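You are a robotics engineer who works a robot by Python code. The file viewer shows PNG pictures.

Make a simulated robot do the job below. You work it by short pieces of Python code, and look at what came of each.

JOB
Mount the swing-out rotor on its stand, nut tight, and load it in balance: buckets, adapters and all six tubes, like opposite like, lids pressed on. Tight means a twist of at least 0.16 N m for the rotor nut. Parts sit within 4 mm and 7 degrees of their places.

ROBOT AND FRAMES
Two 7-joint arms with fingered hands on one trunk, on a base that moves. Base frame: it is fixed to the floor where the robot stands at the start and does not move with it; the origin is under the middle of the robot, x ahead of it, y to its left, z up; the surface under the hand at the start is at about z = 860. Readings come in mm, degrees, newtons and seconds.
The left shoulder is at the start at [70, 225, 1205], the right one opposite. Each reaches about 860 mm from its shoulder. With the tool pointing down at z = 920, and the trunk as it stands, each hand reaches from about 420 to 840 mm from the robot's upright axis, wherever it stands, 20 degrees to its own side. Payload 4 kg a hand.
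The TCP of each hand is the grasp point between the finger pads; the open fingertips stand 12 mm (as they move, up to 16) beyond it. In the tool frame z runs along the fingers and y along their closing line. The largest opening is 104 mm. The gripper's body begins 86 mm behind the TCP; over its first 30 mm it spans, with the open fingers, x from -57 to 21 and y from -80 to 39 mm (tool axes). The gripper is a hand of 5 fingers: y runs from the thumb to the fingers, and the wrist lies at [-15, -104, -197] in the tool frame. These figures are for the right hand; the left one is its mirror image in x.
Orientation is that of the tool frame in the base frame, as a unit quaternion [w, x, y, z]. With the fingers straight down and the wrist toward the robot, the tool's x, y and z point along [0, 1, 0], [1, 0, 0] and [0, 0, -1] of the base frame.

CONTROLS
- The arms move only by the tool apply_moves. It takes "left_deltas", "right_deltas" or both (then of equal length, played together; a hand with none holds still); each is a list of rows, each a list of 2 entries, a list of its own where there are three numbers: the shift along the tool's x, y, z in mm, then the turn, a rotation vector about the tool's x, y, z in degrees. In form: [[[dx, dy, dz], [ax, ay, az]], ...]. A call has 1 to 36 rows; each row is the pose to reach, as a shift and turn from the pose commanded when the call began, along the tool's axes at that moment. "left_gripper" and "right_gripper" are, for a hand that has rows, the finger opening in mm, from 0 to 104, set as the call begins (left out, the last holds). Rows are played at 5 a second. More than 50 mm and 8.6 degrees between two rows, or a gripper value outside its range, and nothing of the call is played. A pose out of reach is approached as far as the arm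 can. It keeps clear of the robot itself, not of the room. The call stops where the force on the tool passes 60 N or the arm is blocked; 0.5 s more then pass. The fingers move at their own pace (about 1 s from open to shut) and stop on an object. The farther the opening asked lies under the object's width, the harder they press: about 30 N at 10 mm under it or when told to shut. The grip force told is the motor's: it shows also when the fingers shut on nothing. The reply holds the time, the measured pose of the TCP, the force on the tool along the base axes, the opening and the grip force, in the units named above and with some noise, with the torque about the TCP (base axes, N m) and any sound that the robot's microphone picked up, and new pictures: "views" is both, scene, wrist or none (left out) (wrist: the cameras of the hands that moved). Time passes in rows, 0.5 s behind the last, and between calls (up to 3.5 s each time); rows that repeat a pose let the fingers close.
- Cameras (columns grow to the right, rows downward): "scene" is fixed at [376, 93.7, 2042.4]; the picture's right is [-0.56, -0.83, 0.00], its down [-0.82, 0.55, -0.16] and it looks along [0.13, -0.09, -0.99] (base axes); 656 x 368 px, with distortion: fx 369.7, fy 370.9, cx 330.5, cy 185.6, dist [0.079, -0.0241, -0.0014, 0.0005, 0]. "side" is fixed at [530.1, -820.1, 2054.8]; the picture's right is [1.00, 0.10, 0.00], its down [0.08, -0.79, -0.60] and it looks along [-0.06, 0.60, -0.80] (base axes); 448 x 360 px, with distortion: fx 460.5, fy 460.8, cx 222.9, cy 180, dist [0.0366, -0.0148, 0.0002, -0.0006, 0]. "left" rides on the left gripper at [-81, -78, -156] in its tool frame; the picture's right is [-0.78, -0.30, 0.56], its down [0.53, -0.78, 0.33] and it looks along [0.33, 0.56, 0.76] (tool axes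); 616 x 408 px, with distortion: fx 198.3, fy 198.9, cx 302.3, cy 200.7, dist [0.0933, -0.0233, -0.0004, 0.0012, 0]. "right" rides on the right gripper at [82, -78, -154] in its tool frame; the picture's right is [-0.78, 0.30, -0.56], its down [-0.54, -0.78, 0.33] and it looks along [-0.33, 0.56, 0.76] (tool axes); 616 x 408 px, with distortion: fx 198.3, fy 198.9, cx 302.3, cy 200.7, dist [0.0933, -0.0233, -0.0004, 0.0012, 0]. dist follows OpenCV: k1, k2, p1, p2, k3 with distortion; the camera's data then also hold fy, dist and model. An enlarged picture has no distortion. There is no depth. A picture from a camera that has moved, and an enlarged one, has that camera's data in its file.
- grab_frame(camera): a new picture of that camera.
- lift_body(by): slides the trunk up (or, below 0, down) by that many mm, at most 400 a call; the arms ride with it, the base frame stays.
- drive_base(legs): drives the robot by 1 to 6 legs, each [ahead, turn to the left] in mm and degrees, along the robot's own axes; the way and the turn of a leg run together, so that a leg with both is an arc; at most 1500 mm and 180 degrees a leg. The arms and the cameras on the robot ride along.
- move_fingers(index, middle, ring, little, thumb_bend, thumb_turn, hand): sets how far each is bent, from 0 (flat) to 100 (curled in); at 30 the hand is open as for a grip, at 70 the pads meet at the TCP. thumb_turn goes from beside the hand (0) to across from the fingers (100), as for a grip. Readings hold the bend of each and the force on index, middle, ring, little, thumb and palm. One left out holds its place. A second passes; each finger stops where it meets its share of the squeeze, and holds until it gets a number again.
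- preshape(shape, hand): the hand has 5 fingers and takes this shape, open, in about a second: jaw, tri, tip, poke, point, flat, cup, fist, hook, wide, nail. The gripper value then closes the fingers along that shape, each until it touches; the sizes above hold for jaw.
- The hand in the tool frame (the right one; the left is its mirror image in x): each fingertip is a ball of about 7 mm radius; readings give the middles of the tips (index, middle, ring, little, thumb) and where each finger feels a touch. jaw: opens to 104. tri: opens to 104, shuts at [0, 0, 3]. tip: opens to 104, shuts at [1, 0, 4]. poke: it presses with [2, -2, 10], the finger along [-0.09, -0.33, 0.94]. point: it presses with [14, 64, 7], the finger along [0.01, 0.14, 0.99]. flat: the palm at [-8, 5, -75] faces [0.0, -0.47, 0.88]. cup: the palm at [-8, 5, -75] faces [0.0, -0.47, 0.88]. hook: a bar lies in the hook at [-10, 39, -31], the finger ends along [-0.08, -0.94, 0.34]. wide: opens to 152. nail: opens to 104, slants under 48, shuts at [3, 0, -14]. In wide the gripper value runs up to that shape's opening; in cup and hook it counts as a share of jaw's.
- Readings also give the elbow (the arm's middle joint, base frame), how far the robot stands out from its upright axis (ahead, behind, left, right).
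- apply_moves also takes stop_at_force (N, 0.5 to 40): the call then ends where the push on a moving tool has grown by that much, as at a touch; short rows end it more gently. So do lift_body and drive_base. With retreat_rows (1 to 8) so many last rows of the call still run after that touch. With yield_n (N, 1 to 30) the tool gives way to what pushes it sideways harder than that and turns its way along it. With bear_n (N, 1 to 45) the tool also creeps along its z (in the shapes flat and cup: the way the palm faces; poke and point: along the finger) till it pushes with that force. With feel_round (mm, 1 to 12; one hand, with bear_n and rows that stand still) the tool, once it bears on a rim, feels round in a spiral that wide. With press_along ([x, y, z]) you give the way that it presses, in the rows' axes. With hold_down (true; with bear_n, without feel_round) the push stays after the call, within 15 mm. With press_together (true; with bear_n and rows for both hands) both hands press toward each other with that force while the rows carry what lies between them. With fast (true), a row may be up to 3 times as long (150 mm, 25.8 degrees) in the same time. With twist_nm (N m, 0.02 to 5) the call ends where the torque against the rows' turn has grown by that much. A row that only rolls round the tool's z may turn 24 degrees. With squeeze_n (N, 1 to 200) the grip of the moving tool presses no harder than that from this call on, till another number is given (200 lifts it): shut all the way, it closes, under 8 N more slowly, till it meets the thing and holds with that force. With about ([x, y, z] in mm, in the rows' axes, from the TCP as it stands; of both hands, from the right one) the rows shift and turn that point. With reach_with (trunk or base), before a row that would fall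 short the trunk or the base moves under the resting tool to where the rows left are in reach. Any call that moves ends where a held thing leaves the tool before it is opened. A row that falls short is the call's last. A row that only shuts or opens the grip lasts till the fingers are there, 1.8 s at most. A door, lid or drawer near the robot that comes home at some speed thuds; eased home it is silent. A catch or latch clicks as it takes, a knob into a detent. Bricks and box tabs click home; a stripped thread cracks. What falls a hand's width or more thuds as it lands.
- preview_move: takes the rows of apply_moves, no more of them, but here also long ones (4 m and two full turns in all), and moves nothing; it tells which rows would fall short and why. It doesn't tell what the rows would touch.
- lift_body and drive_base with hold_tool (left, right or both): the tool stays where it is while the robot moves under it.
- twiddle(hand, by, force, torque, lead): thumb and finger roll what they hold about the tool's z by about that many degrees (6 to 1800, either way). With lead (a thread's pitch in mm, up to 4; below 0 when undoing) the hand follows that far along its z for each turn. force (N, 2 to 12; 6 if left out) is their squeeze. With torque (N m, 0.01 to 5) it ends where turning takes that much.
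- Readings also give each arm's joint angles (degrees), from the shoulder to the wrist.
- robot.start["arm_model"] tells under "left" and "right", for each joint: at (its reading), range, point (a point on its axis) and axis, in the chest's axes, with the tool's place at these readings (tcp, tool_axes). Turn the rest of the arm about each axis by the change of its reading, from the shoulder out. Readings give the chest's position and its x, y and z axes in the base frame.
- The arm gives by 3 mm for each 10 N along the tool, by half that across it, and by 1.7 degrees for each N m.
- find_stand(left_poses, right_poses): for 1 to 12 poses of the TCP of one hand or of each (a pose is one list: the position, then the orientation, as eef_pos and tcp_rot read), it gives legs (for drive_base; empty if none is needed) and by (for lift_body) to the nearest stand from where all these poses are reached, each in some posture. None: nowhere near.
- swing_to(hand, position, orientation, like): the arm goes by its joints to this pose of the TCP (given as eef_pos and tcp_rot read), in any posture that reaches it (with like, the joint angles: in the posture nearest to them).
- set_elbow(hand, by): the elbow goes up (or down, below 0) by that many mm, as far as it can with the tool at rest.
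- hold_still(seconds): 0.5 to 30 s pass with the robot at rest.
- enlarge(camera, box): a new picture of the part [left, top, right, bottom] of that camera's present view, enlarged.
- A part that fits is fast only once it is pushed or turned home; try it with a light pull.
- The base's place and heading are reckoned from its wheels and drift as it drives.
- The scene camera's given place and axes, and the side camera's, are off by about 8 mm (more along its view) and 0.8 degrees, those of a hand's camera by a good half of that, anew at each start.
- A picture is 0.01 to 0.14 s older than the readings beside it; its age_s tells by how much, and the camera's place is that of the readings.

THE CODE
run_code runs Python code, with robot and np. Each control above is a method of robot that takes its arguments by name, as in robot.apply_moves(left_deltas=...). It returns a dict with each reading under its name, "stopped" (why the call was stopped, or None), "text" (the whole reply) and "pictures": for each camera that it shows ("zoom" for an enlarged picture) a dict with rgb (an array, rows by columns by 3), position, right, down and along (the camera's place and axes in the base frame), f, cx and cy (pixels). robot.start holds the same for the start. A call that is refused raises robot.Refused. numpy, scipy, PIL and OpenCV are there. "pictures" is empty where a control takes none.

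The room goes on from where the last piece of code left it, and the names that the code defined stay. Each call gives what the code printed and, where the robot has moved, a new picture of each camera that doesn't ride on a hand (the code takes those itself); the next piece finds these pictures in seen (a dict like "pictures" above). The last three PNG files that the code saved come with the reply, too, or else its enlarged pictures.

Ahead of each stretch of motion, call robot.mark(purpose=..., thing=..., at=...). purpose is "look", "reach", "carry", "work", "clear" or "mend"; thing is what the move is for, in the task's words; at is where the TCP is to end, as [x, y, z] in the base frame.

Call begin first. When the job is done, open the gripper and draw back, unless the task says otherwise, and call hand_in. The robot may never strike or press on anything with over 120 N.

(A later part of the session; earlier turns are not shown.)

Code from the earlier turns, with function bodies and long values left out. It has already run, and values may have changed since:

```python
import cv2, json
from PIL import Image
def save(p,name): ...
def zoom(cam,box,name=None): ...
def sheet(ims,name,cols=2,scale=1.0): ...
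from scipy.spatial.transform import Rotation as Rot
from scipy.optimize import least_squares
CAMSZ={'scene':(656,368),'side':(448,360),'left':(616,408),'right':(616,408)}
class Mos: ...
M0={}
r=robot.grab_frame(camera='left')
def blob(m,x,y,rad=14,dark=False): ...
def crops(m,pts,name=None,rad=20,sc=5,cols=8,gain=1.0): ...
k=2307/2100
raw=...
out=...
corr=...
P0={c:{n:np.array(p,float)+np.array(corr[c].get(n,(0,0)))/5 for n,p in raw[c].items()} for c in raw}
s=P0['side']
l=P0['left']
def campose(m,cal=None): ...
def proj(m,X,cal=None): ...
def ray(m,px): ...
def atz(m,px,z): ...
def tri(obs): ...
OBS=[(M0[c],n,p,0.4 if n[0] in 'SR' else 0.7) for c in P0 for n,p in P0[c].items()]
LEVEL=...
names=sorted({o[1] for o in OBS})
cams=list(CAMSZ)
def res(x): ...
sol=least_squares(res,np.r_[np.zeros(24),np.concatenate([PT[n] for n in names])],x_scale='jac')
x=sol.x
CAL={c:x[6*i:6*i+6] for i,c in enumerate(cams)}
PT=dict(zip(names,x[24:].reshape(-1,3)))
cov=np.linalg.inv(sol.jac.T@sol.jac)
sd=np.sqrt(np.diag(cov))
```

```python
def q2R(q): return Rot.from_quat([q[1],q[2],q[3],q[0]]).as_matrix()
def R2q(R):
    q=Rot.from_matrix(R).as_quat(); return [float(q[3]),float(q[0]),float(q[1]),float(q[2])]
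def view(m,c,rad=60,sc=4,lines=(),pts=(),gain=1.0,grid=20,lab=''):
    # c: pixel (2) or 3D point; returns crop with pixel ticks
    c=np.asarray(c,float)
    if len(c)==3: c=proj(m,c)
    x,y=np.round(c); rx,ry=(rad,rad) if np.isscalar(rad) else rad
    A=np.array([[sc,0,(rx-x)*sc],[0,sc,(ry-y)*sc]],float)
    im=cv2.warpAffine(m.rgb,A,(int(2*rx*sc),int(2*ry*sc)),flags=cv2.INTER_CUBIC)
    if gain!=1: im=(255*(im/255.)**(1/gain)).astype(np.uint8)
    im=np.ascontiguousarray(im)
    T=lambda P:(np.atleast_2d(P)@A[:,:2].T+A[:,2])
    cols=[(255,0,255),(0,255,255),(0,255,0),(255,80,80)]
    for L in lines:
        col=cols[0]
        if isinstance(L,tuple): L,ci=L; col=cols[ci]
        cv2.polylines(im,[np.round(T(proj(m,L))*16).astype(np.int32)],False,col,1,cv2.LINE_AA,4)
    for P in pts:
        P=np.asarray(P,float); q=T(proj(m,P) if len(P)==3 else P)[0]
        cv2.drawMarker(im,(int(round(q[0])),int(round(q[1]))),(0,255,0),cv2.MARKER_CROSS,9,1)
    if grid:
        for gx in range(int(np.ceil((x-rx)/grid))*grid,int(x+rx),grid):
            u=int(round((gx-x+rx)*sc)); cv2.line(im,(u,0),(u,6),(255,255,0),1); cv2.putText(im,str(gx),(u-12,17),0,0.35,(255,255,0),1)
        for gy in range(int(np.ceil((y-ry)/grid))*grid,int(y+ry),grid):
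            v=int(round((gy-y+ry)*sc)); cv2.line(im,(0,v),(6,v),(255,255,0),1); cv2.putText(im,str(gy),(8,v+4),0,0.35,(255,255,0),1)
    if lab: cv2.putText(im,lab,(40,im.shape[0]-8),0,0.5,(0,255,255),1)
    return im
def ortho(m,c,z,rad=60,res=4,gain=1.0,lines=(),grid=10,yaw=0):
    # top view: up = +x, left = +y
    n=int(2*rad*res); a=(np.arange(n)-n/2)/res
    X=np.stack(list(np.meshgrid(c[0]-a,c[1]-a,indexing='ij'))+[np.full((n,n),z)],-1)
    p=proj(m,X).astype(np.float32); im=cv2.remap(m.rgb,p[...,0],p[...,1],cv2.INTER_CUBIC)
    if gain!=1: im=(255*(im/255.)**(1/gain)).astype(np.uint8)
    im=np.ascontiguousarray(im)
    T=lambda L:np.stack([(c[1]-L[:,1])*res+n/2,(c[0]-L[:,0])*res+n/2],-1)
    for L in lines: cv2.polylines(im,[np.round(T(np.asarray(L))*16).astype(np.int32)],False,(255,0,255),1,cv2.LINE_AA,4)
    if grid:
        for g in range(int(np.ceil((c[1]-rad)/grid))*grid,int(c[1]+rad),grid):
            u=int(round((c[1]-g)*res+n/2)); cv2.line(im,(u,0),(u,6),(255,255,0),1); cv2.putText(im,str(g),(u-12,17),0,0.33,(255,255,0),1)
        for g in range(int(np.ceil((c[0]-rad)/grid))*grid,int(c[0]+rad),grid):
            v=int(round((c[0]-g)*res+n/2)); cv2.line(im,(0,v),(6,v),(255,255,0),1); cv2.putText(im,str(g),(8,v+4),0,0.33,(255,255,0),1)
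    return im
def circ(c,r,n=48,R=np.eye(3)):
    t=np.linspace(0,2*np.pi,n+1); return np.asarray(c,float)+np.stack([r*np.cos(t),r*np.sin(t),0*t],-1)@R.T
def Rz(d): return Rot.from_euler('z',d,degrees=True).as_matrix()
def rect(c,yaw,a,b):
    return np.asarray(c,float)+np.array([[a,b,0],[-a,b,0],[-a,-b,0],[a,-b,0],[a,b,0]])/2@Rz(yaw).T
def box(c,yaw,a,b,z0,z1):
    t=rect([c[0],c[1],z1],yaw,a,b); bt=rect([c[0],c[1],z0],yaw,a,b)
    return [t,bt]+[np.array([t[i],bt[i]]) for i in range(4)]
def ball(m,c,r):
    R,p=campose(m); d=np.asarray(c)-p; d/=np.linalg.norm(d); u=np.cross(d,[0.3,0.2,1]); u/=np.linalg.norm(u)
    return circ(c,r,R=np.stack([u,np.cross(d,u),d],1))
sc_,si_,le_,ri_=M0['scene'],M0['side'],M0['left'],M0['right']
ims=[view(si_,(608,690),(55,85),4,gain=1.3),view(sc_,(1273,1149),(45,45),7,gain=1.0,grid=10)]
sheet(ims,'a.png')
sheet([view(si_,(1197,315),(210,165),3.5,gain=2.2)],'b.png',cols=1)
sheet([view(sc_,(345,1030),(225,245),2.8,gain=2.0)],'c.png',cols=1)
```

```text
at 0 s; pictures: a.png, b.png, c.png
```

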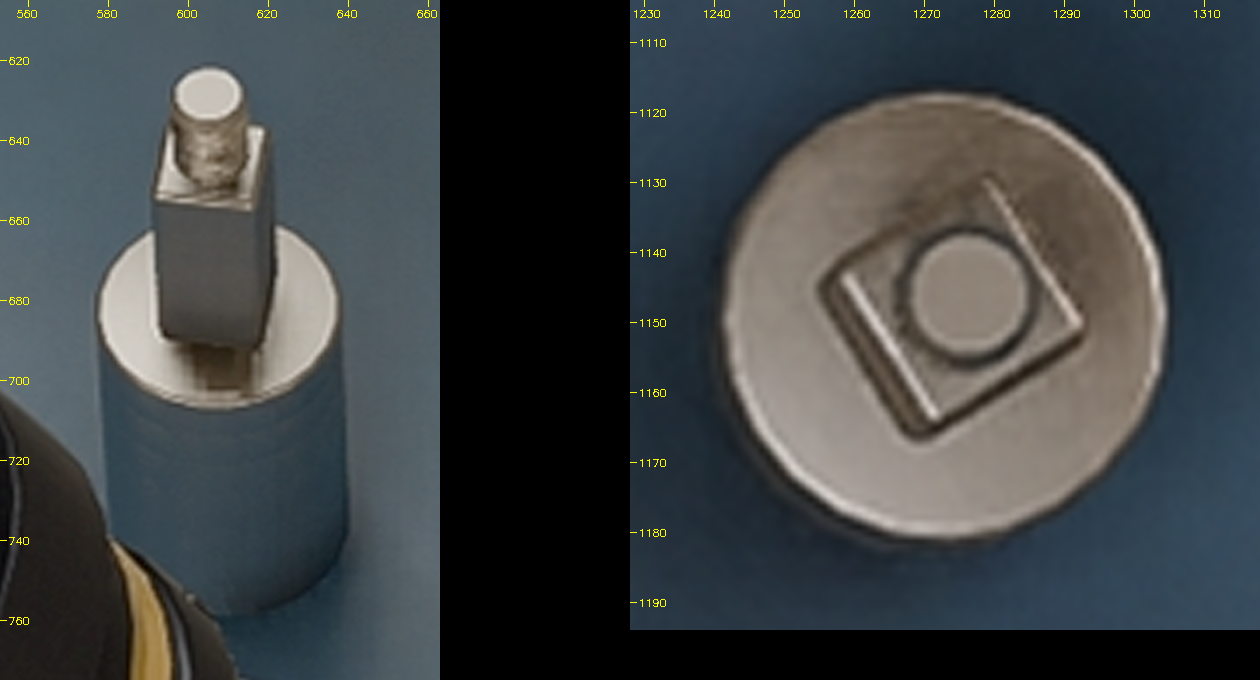

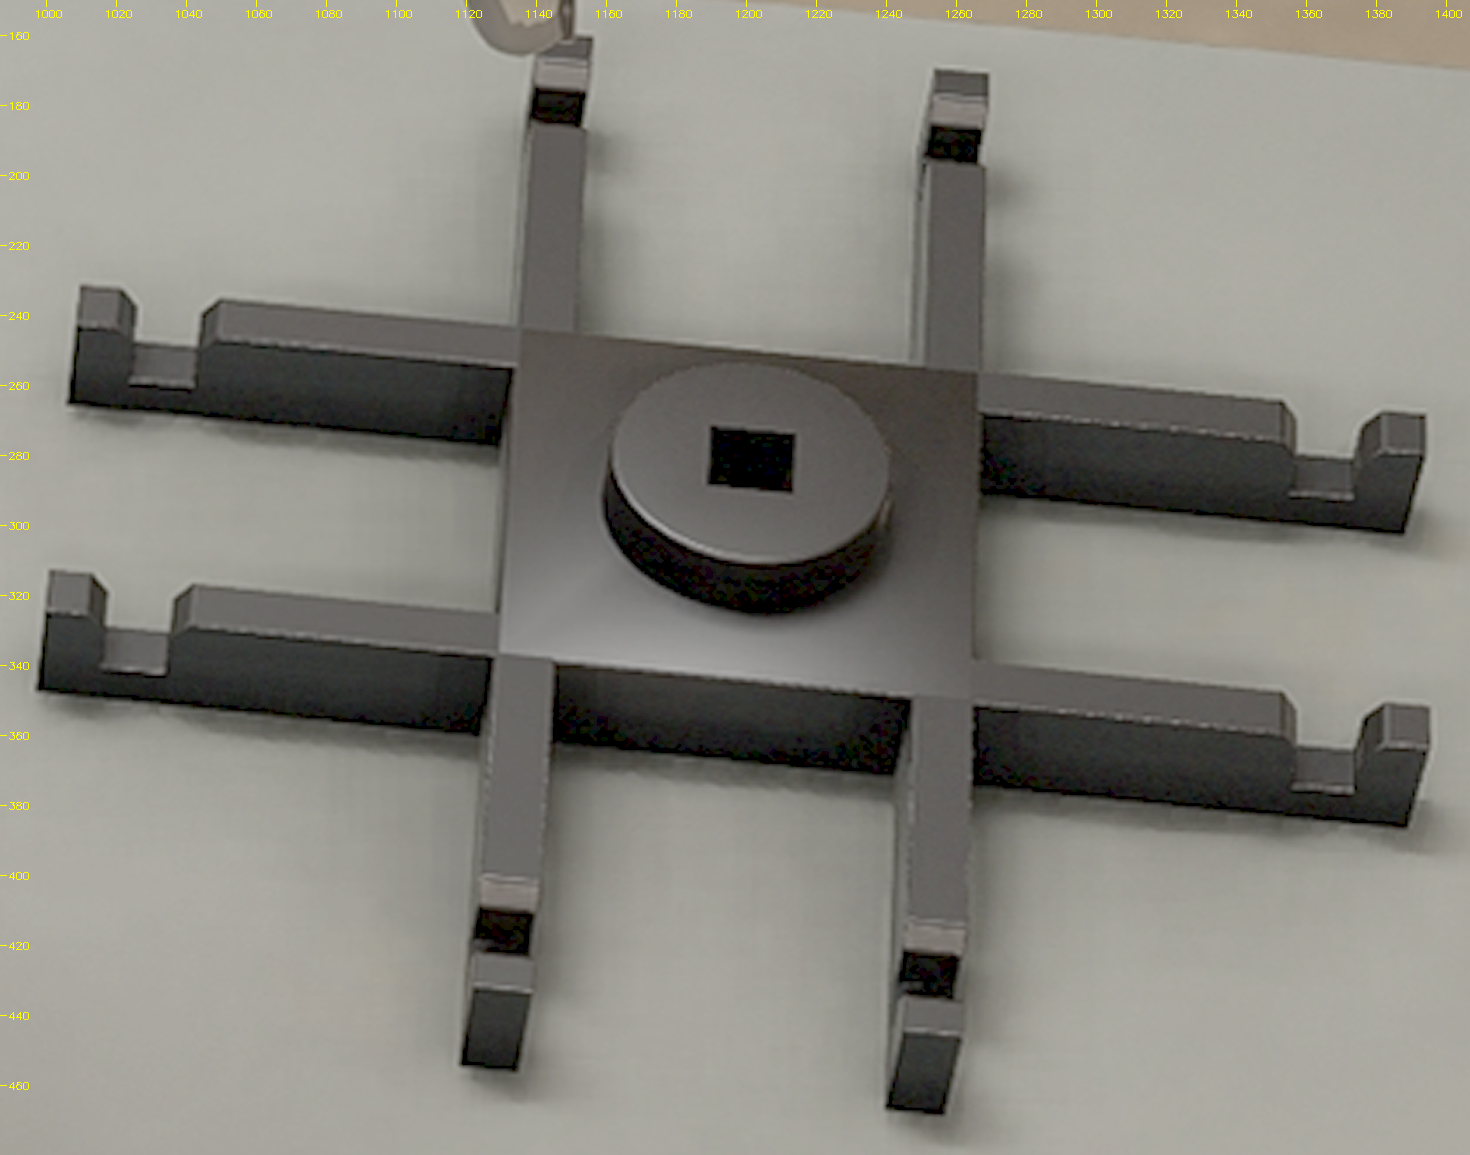

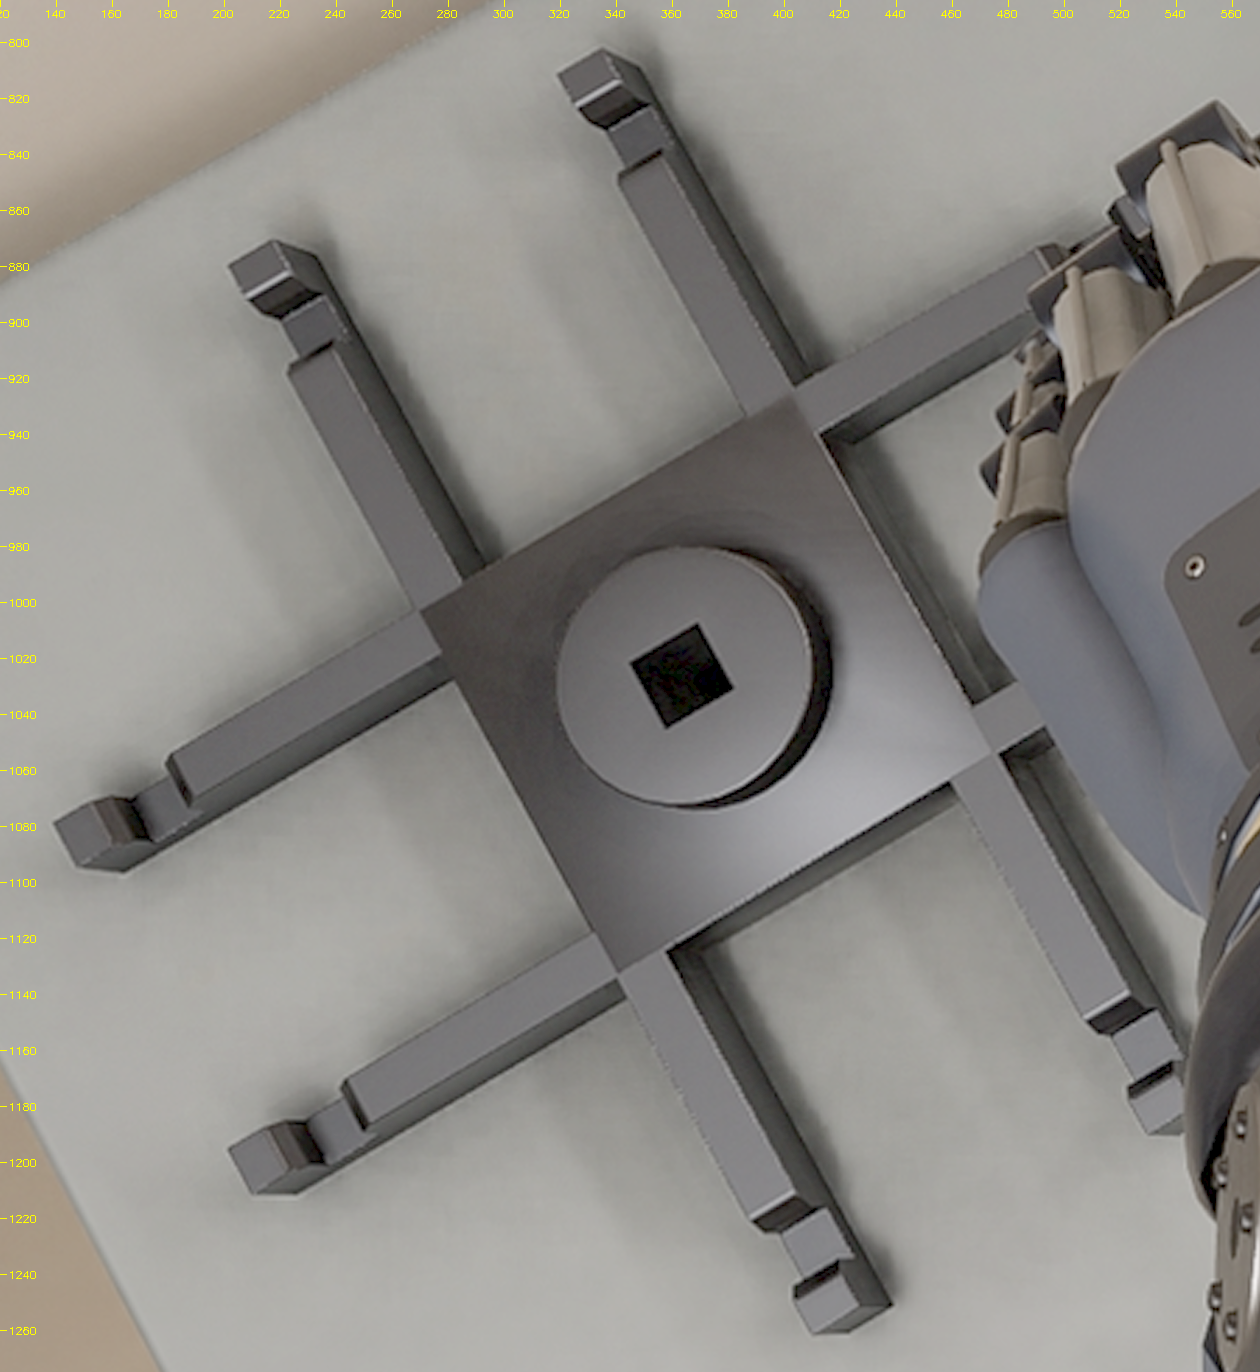

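```python
def fit(model,p0,obs,fixed=(),verbose=True):
    ks=[k for k in p0 if k not in fixed]
    def res(x):
        p=dict(p0); p.update(zip(ks,x)); return np.concatenate([proj(m,model(p,key))-np.array(px) for m,key,px in obs])
    s=least_squares(res,[p0[k] for k in ks],loss='soft_l1'); p=dict(p0); p.update(zip(ks,s.x))
    if verbose: print({k:round(float(v),2) for k,v in p.items()},'rms %.2f max %.2f'%(np.sqrt(np.mean(s.fun**2)),np.abs(s.fun).max()))
    return p
def exprmodel(p,key):
    v=np.array(eval(key,{},p),float); return Rz(p['yaw'])@v+[p['x'],p['y'],0]
cs=lambda u,v:(987+u/3.5,150+v/3.5); cc=lambda u,v:(120+u/2.8,785+v/2.8)
ob=[(si_,k,cs(*p)) for k,p in [('-h,h,zh',(709,426)),('h,h,zh',(795,432)),('h,-h,zh',(794,493)),('-h,-h,zh',(707,485)),
('-L,wo,zt',(80,285)),('-L,wi,zt',(77,327)),('-L,wi,z0',(68,404)),('-L,-wi,zt',(49,569)),('-L,-wo,zt',(46,612)),('-L,-wo,z0',(37,690)),
('L,wo,zt',(1425,414)),('L,wi,zt',(1424,455)),('L,wi,z0',(1403,534)),('L,-wi,zt',(1429,706)),('L,-wo,zt',(1430,749)),('L,-wo,z0',(1407,827)),
('-wo,-L,zt',(472,988)),('-wi,-L,zt',(531,992)),('-wo,-L,z0',(460,1066)),('-wi,-L,z0',(518,1071)),('wi,-L,zt',(902,1028)),('wo,-L,zt',(962,1033)),('wi,-L,z0',(886,1108)),('wo,-L,z0',(944,1115)),
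('wi,L,zt',(934,68)),('wo,L,zt',(989,73)),('-s2,-wo,zs',(101,671)),('-s1,-wo,zs',(166,677)),('s1,-wo,zs',(1291,789)),('s2,-wo,zs',(1353,794)),('-c2,-wo,zt',(86,615)),('-c1,-wo,zt',(190,627))]]
ob+=[(sc_,k,cc(*p)) for k,p in [('h,-h,zh',(698,623)),('-h,-h,zh',(734,689)),('-h,h,zh',(665,728)),('h,h,zh',(630,662)),('L,-wo,zt',(603,48)),('L,-wi,zt',(557,75)),('L,wi,zt',(274,239)),('L,wo,zt',(228,266)),
('wo,L,zt',(53,823)),('wi,L,zt',(77,868)),('wi,L,z0',(124,872)),('-wi,L,zt',(228,1149)),('-wo,L,zt',(253,1194)),('-wo,L,z0',(297,1195)),('-L,wo,zt',(813,1333)),('-L,wi,z0',(893,1305)),('-L,wo,z0',(849,1333))]]
ROT=fit(exprmodel,dict(x=700,y=340,yaw=0,h=7,zh=895,L=110,wo=40,wi=30,zt=880,z0=860,s1=90,s2=100,zs=868,c1=87,c2=103),ob)
ROTOBS=ob
# spindle
c1=lambda u,v:(553+u/4,605+v/4); c2=lambda u,v:(1228+(u-630)/7,1104+v/7)
ob=[(si_,'0,0,z3',c1(208,93)),(sc_,'0,0,z3',c2(969,295)),(si_,'0,0,z1',c1(219,313)),(sc_,'0,0,z1',c2(945,316)),
(si_,'-h,-h,z1',c1(160,338)),(si_,'h,-h,z1',c1(260,348)),(sc_,'-h,h,z1',c2(914,442)),(sc_,'h,h,z1',c2(816,287)),
(si_,'-g,-g,z2',c1(161,192)),(si_,'g,-g,z2',c1(248,201)),(si_,'g,g,z2',c1(263,130)),(sc_,'g,g,z2',c2(848,270)),(sc_,'-g,g,z2',c2(940,413)),(sc_,'-g,-g,z2',c2(1079,322)),(sc_,'g,-g,z2',c2(988,180))]
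SP=fit(exprmodel,dict(x=390,y=40,yaw=0,z1=930,z2=960,z3=975,h=7,g=6),ob); SPOBS=ob
print((PT['S1']+PT['S3'])/2,(PT['S2']+PT['S4'])/2,np.degrees(np.arctan2(*(PT['S2']-PT['S3'])[[1,0]])))
print('post r',222/7/sc_.f*(2042-SP['z1']),'stud r',65/7/sc_.f*(2042-SP['z3']),'hub r',np.linalg.norm(atz(si_,cs(890,470),ROT['zh'])-atz(si_,cs(610,455),ROT['zh']))/2)
# buckets, nut
for n,px in dict(K1=(1220,600),K2=(1195,1440),K3=(548,1330),K4=(283,1205),N=(1114,1293)).items(): print(n,atz(si_,px,905))
ims=[view(si_,(1218,608),100,3,gain=1.3),view(si_,(1190,1450),110,2.7,gain=1.3),view(si_,(548,1335),110,2.7,gain=1.3),view(si_,(283,1210),100,3,gain=1.3)]
sheet(ims,'a.png')
ims=[view(sc_,(778,740),90,3.3,gain=1.2),view(sc_,(1548,288),90,3.3,gain=1.2),view(sc_,(1820,748),90,3.3,gain=1.2),view(sc_,(1892,1003),90,3.3,gain=1.2)]
sheet(ims,'b.png')
```

```text
{'x': 703.98, 'y': 394.59, 'yaw': -2.39, 'h': 7.18, 'zh': 887.18, 'L': 116.44, 'wo': 40.03, 'wi': 30.31, 'zt': 874.64, 'z0': 855.36, 's1': 95.15, 's2': 105.87, 'zs': 861.65, 'c1': 91.95, 'c2': 109.63} rms 0.49 max 1.31
{'x': 390.65, 'y': 39.44, 'yaw': -1.5, 'z1': 916.6, 'z2': 946.9, 'z3': 960.74, 'h': 6.54, 'g': 5.77} rms 0.47 max 1.92
[390.76  39.66 870.23] [390.64  39.66 870.24] -2.5316856794029277
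post r 15.849048467331015 stud r 4.458486518749256 hub r 23.711559778512665
K1 [708.8  134.59 905.  ]
K2 [ 692.43 -337.94  905.  ]
K3 [ 406.46 -314.91  905.  ]
K4 [ 277.5  -266.09  905.  ]
N [ 656.74 -272.38  905.  ]
at 0 s; pictures: a.png, b.png
```

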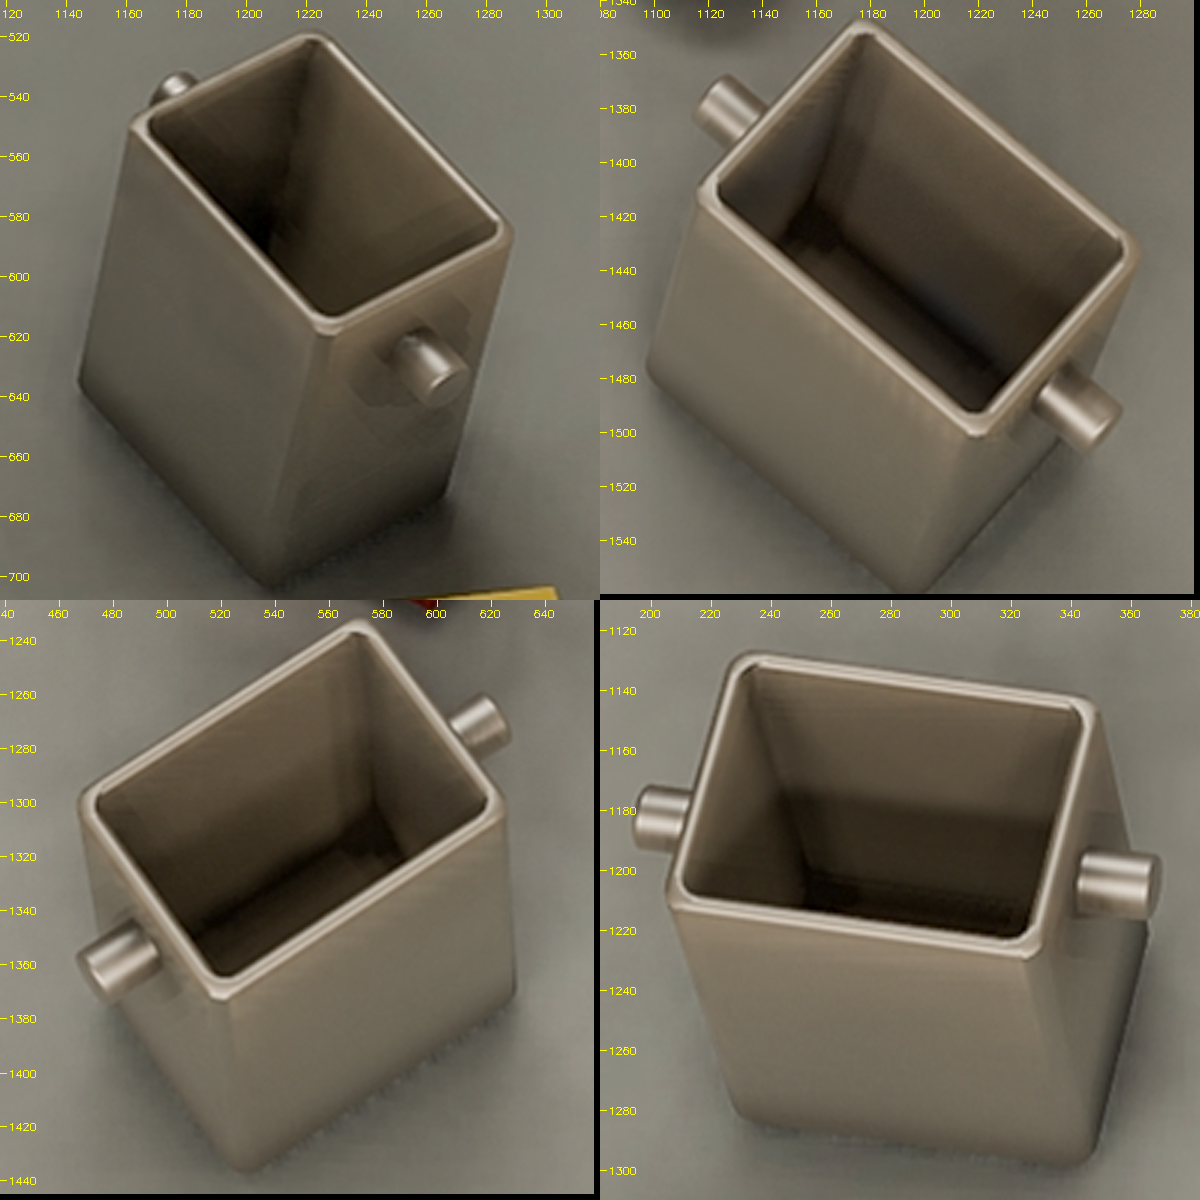

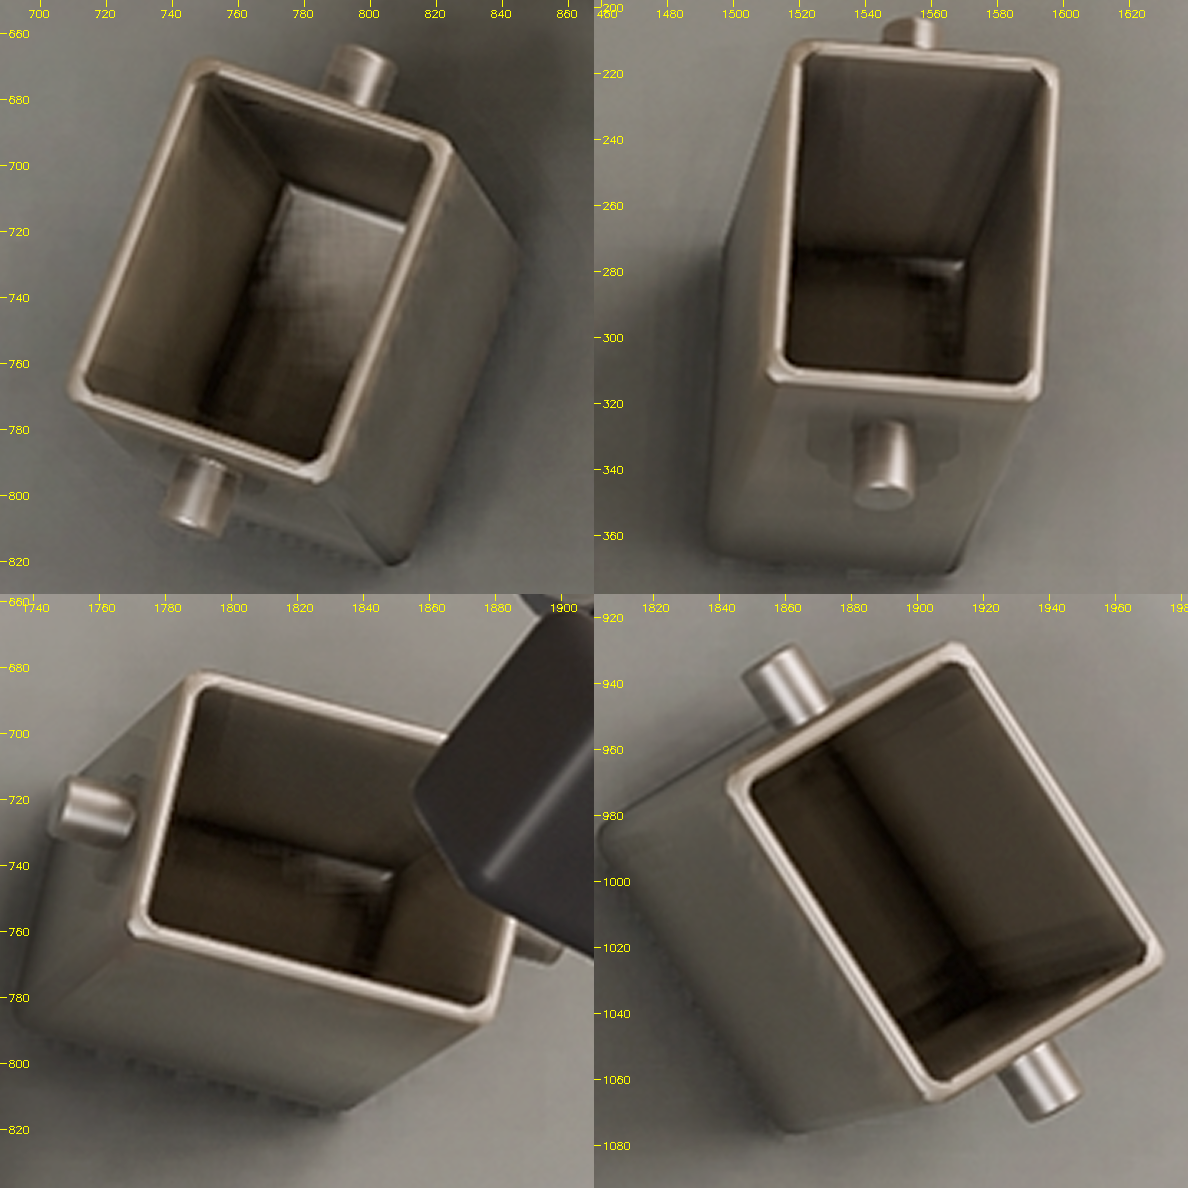

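```python
def cp(o,sc,off=(0,0)): return lambda u,v:(o[0]+(u-off[0])/sc,o[1]+(v-off[1])/sc)
KS={'K1':(cp((1118,508),3),[(313,37),(505,229),(327,325),(141,124)],[(446,382)],cp((688,650),3.3),[(204,67),(441,145),(320,473),(78,393)],[(363,55),(192,525)]),
'K2':(cp((1080,1340),2.7,(600,0)),[(866,27),(1131,250),(977,425),(710,190)],[(714,95),(1104,432)],cp((1458,198),3.3,(594,0)),[(800,49),(1050,68),(1032,390),(776,374)],[(885,493)]),
'K3':(cp((438,1225),2.7,(0,600)),[(358,625),(497,803),(221,988),(87,803)],[(95,978),(497,712)],cp((1730,658),3.3,(0,594)),[(194,680),(486,1014),(138,930)],[(60,807)]),
'K4':(cp((183,1110),3,(600,600)),[(745,660),(1087,707),(1031,947),(676,896)],[(638,812),(1155,887)],cp((1802,913),3.3,(594,594)),[(957,651),(1154,958),(933,1092),(736,788)],[(772,664),(1056,1105)])}
def assign(m,px,p,keys):
    d=[np.linalg.norm(proj(m,exprmodel(p,k))-px) for k in keys]; return (m,keys[int(np.argmin(d))],px)
OBJ={}; KOBS={}
for n,(f1,c1_,p1,f2,c2_,p2) in KS.items():
    Q=np.array([atz(si_,f1(*p),935) for p in c1_]); e=[Q[1]-Q[0],Q[2]-Q[1]]; e=max(e,key=np.linalg.norm)
    p=dict(x=Q[:,0].mean(),y=Q[:,1].mean(),yaw=(np.degrees(np.arctan2(e[1],e[0]))+90)%180-90,a=27,b=20,zt=935,P=40,zp=922)
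    ck=['a,b,zt','-a,b,zt','-a,-b,zt','a,-b,zt']; pk=['P,0,zp','-P,0,zp']
    ob=[assign(si_,f1(*q),p,ck) for q in c1_]+[assign(sc_,f2(*q),p,ck) for q in c2_]+[assign(si_,f1(*q),p,pk) for q in p1]+[assign(sc_,f2(*q),p,pk) for q in p2]
    OBJ[n]=fit(exprmodel,p,ob); KOBS[n]=ob
for n in ['Y1','Y2','B1','B2']:
    Q=np.array([PT[n+c] for c in 'abcd' if n+c in PT]); e=[Q[1]-Q[0],Q[2]-Q[1]]; print(n,(Q[0]+Q[2])/2,[(round(np.linalg.norm(v),1),round(np.degrees(np.arctan2(v[1],v[0])),1)) for v in e])
ims=[view(si_,(570,1135),100,3,gain=1.2),view(si_,(470,362),100,3,gain=1.2),view(si_,(527,232),100,3,gain=1.2),view(si_,(808,175),100,3,gain=1.2)]
sheet(ims,'a.png')
ims=[view(sc_,(1652,868),90,3.3),view(sc_,(985,1620),90,3.3),view(sc_,(780,1705),90,3.3),view(le_,(190,1470),110,2.7,gain=1.2)]
sheet(ims,'b.png')
ims=[view(si_,(1114,1293),50,4,gain=1.5),view(sc_,(1438,440),50,4,gain=1.5),view(ri_,(972,752),50,4,gain=1.5)]
sheet(ims,'c.png',cols=3)
```

```text
{'x': 707.66, 'y': 136.09, 'yaw': -52.35, 'a': 26.94, 'b': 19.62, 'zt': 930.42, 'P': 39.36, 'zp': 914.93} rms 0.56 max 1.15
{'x': 690.23, 'y': -340.54, 'yaw': -38.93, 'a': 26.88, 'b': 19.78, 'zt': 930.5, 'P': 39.69, 'zp': 914.79} rms 0.76 max 2.06
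{'x': 406.32, 'y': -312.14, 'yaw': 41.9, 'a': 26.87, 'b': 19.86, 'zt': 929.98, 'P': 39.6, 'zp': 914.41} rms 0.57 max 1.42
{'x': 277.69, 'y': -264.58, 'yaw': -3.1, 'a': 26.83, 'b': 19.99, 'zt': 929.67, 'P': 39.88, 'zp': 914.04} rms 0.70 max 1.79
Y1 [730.92   9.62 943.97] [(np.float64(37.2), np.float64(-166.6)), (np.float64(51.3), np.float64(103.4))]
Y2 [390.4  250.75 943.96] [(np.float64(51.3), np.float64(-163.1)), (np.float64(37.1), np.float64(107.2))]
B1 [ 534.87 -170.44  943.98] [(np.float64(37.2), np.float64(-172.4)), (np.float64(50.7), np.float64(96.8))]
B2 [423.77 356.3  943.96] [(np.float64(50.7), np.float64(-81.7)), (np.float64(36.8), np.float64(-171.7))]
at 0 s; pictures: a.png, b.png, c.png
```

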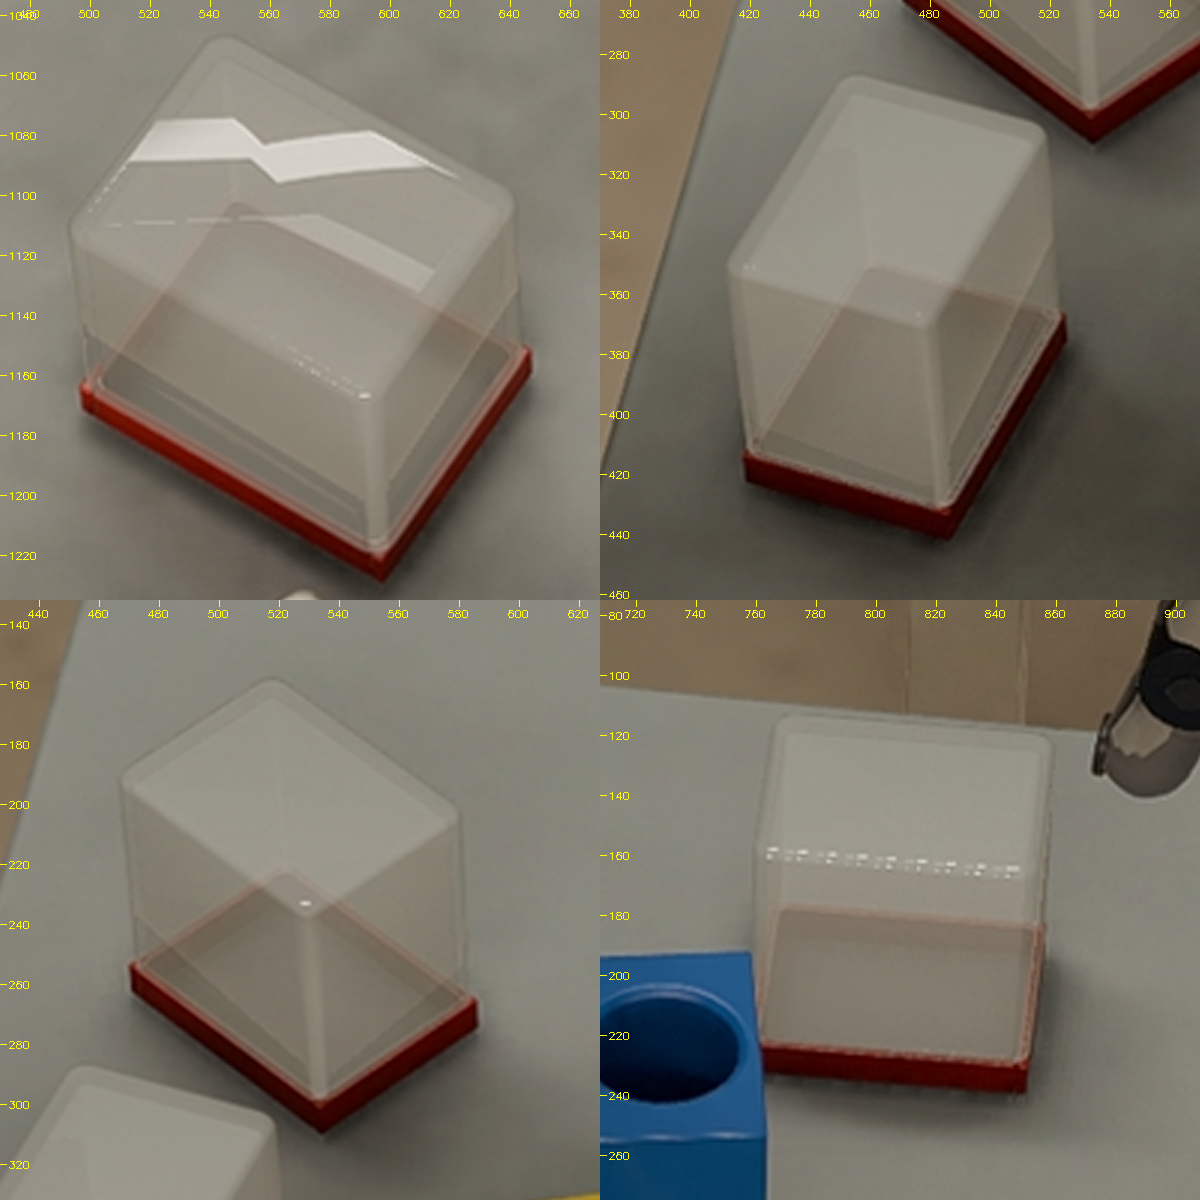

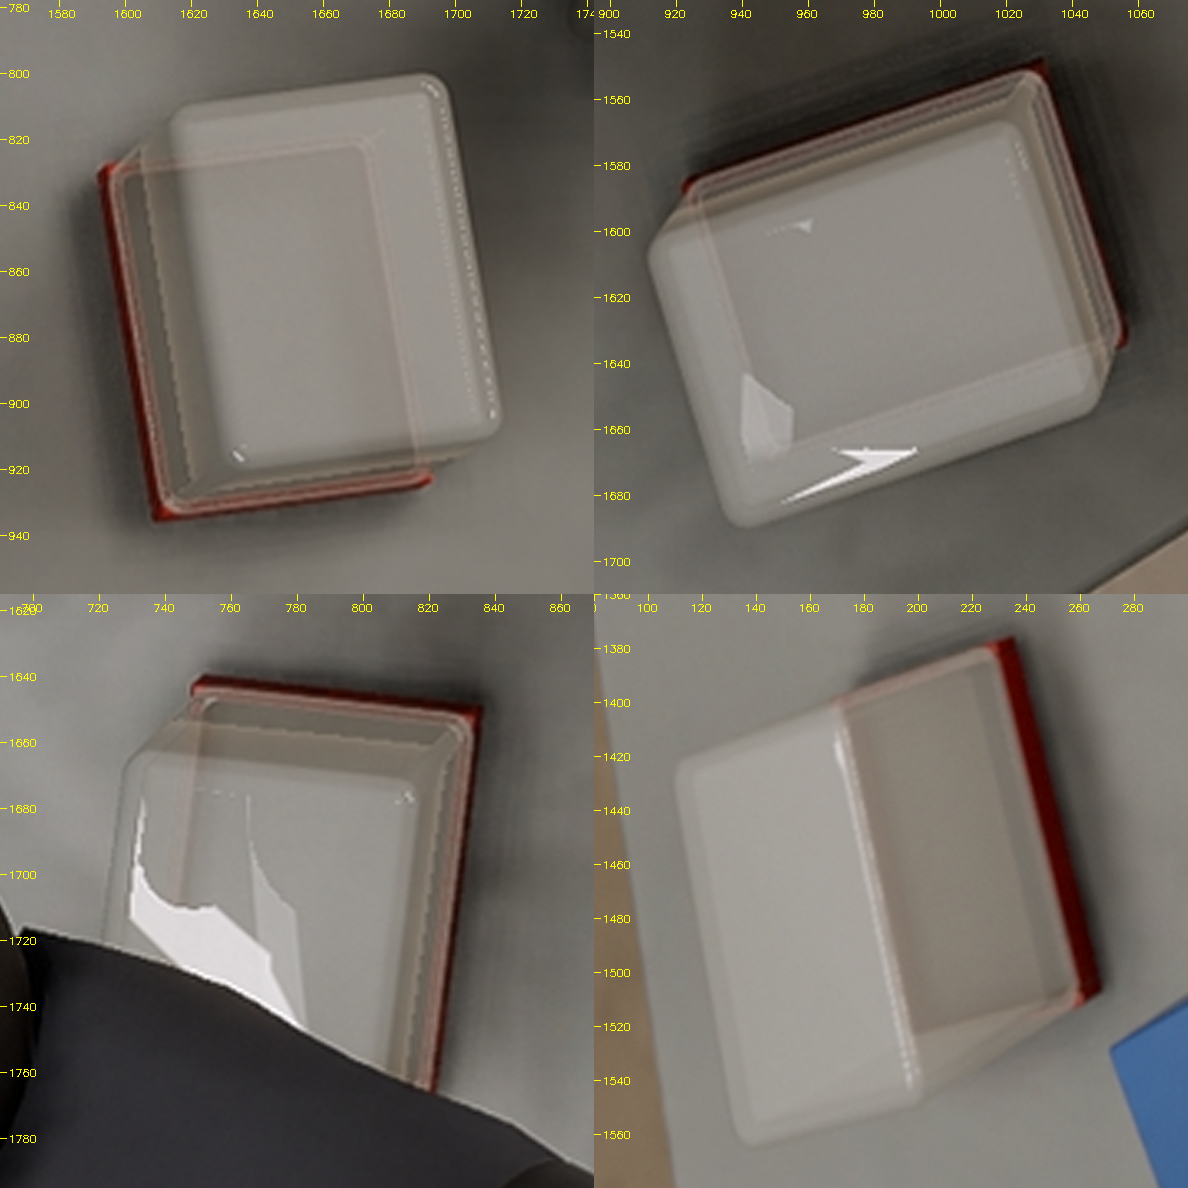

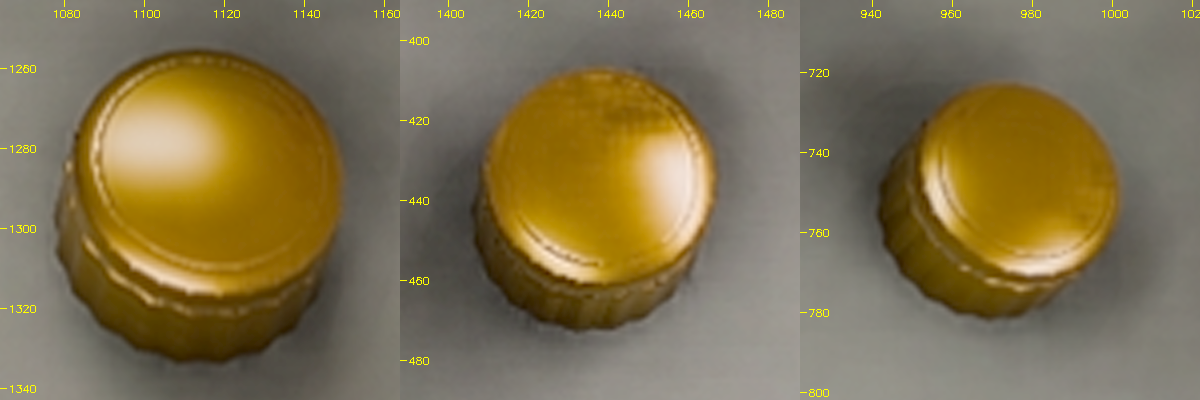

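```python
print('Y1 bottom',tri([(sc_,(871*k+.05,595*k+.05)),(le_,(719,665)),(ri_,(536,398))]))
print('Y1 bottom2',tri([(sc_,(930*k,537*k)),(le_,(799,597)),(ri_,(648,446)),(si_,(1229,892))]))
print('rack bottom',tri([(sc_,(1114*k,656*k)),(le_,(1125,707)),(ri_,(587,652))]))
LS={'L1':[(si_,cp((470,1035),3),[(80,386),(381,562),(533,353)],[(82,406),(382,583),(531,371)],[(221,38),(511,195),(371,402),(73,225)]),
          (sc_,cp((1562,778),3.3),[(104,165),(432,478)],[(97,174),(154,521)],[(440,79),(494,429)])],
 'L2':[(si_,cp((370,262),3,(600,0)),[(743,454),(949,514),(1067,316)],[(745,479),(947,541),(1066,338)],[(850,77),(1041,126),(924,325),(731,267)]),
          (sc_,cp((895,1530),3.3,(594,0)),[(681,186),(1126,347)],[(1043,58)],[(652,250),(732,521),(1096,404)])],
 'L3':[(si_,cp((427,132),3,(0,600)),[(130,963),(322,1109),(478,1001)],[(132,987),(322,1134),(478,1025)],[(272,680),(458,809),(307,913),(123,781)]),
          (sc_,cp((690,1615),3.3,(0,594)),[(191,688)],[(201,675),(484,707)],[(131,756)])],
 'L4':[(si_,cp((708,75),3,(600,600)),[(1029,1066),(1046,925)],[(1026,1094)],[(780,717),(1048,738)]),
          (le_,cp((80,1360),2.7,(594,594)),[(996,642),(1082,1006)],[(1013,637),(1102,990)],[(679,765),(742,1143)])]}
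yw0={'L1':-33,'L2':74,'L3':-45,'L4':0}
LOBS={}
for n,vs in LS.items():
    m,f,rt,rb,tp=vs[0]; Q=np.array([atz(si_,f(*q),905) for q in tp]); c=Q.mean(0)
    if n=='L4': c=c+[0,-20,0]
    p=dict(x=c[0],y=c[1],yaw=yw0[n],a=30,b=23,z0=853,z1=861,A=28,B=21,zt=905); ob=[]
    sg=[('',''),('-',''),('-','-'),('','-')]
    for m,f,rt,rb,tp in vs:
        for L,(a,b,z) in [(rt,('a','b','z1')),(rb,('a','b','z0')),(tp,('A','B','zt'))]:
            ob+=[assign(m,f(*q),p,[f'{s}{a},{t}{b},{z}' for s,t in sg]) for q in L]
    OBJ[n]=fit(exprmodel,p,ob); LOBS[n]=ob
N=tri([(si_,cp((1064,1243),4)(214,164)),(sc_,cp((1388,390),4,(400,0))(601,172)),(ri_,cp((922,702),4,(800,0))(1023,174))]); print('nut top',N)
ims=[view(m,N-[0,0,8],50,4,gain=1.5,lines=[circ(N-[0,0,2],16),circ([N[0],N[1],854],16)]) for m in (si_,sc_,ri_)]
sheet(ims,'c.png',cols=3)
ims=[view(si_,(1200,1005),(190,155),3.3),view(sc_,(1240,480),(180,190),2.7)]
sheet(ims[:1],'a.png',cols=1);sheet(ims[1:],'b.png',cols=1)
```

```text
Y1 bottom [707.87  29.67 855.03]
Y1 bottom2 [718.83 -19.49 856.13]
rack bottom [597.   -70.62 856.25]
{'x': 401.72, 'y': -207.79, 'yaw': -26.43, 'a': 28.83, 'b': 21.9, 'z0': 856.09, 'z1': 863.0, 'A': 27.46, 'B': 20.39, 'zt': 914.67} rms 0.64 max 1.42
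{'x': 278.35, 'y': 287.08, 'yaw': 74.4, 'a': 28.86, 'b': 21.92, 'z0': 855.56, 'z1': 862.64, 'A': 27.76, 'B': 20.21, 'zt': 914.13} rms 0.50 max 1.28
{'x': 296.6, 'y': 398.56, 'yaw': -39.55, 'a': 28.89, 'b': 21.83, 'z0': 855.8, 'z1': 862.82, 'A': 27.28, 'B': 20.54, 'zt': 913.95} rms 0.55 max 1.27
{'x': 463.2, 'y': 464.94, 'yaw': -1.51, 'a': 28.9, 'b': 21.43, 'z0': 855.73, 'z1': 863.13, 'A': 27.57, 'B': 18.56, 'zt': 916.1} rms 0.38 max 0.69
nut top [ 661.44 -253.54  874.92]
at 0 s; pictures: c.png, a.png, b.png
```

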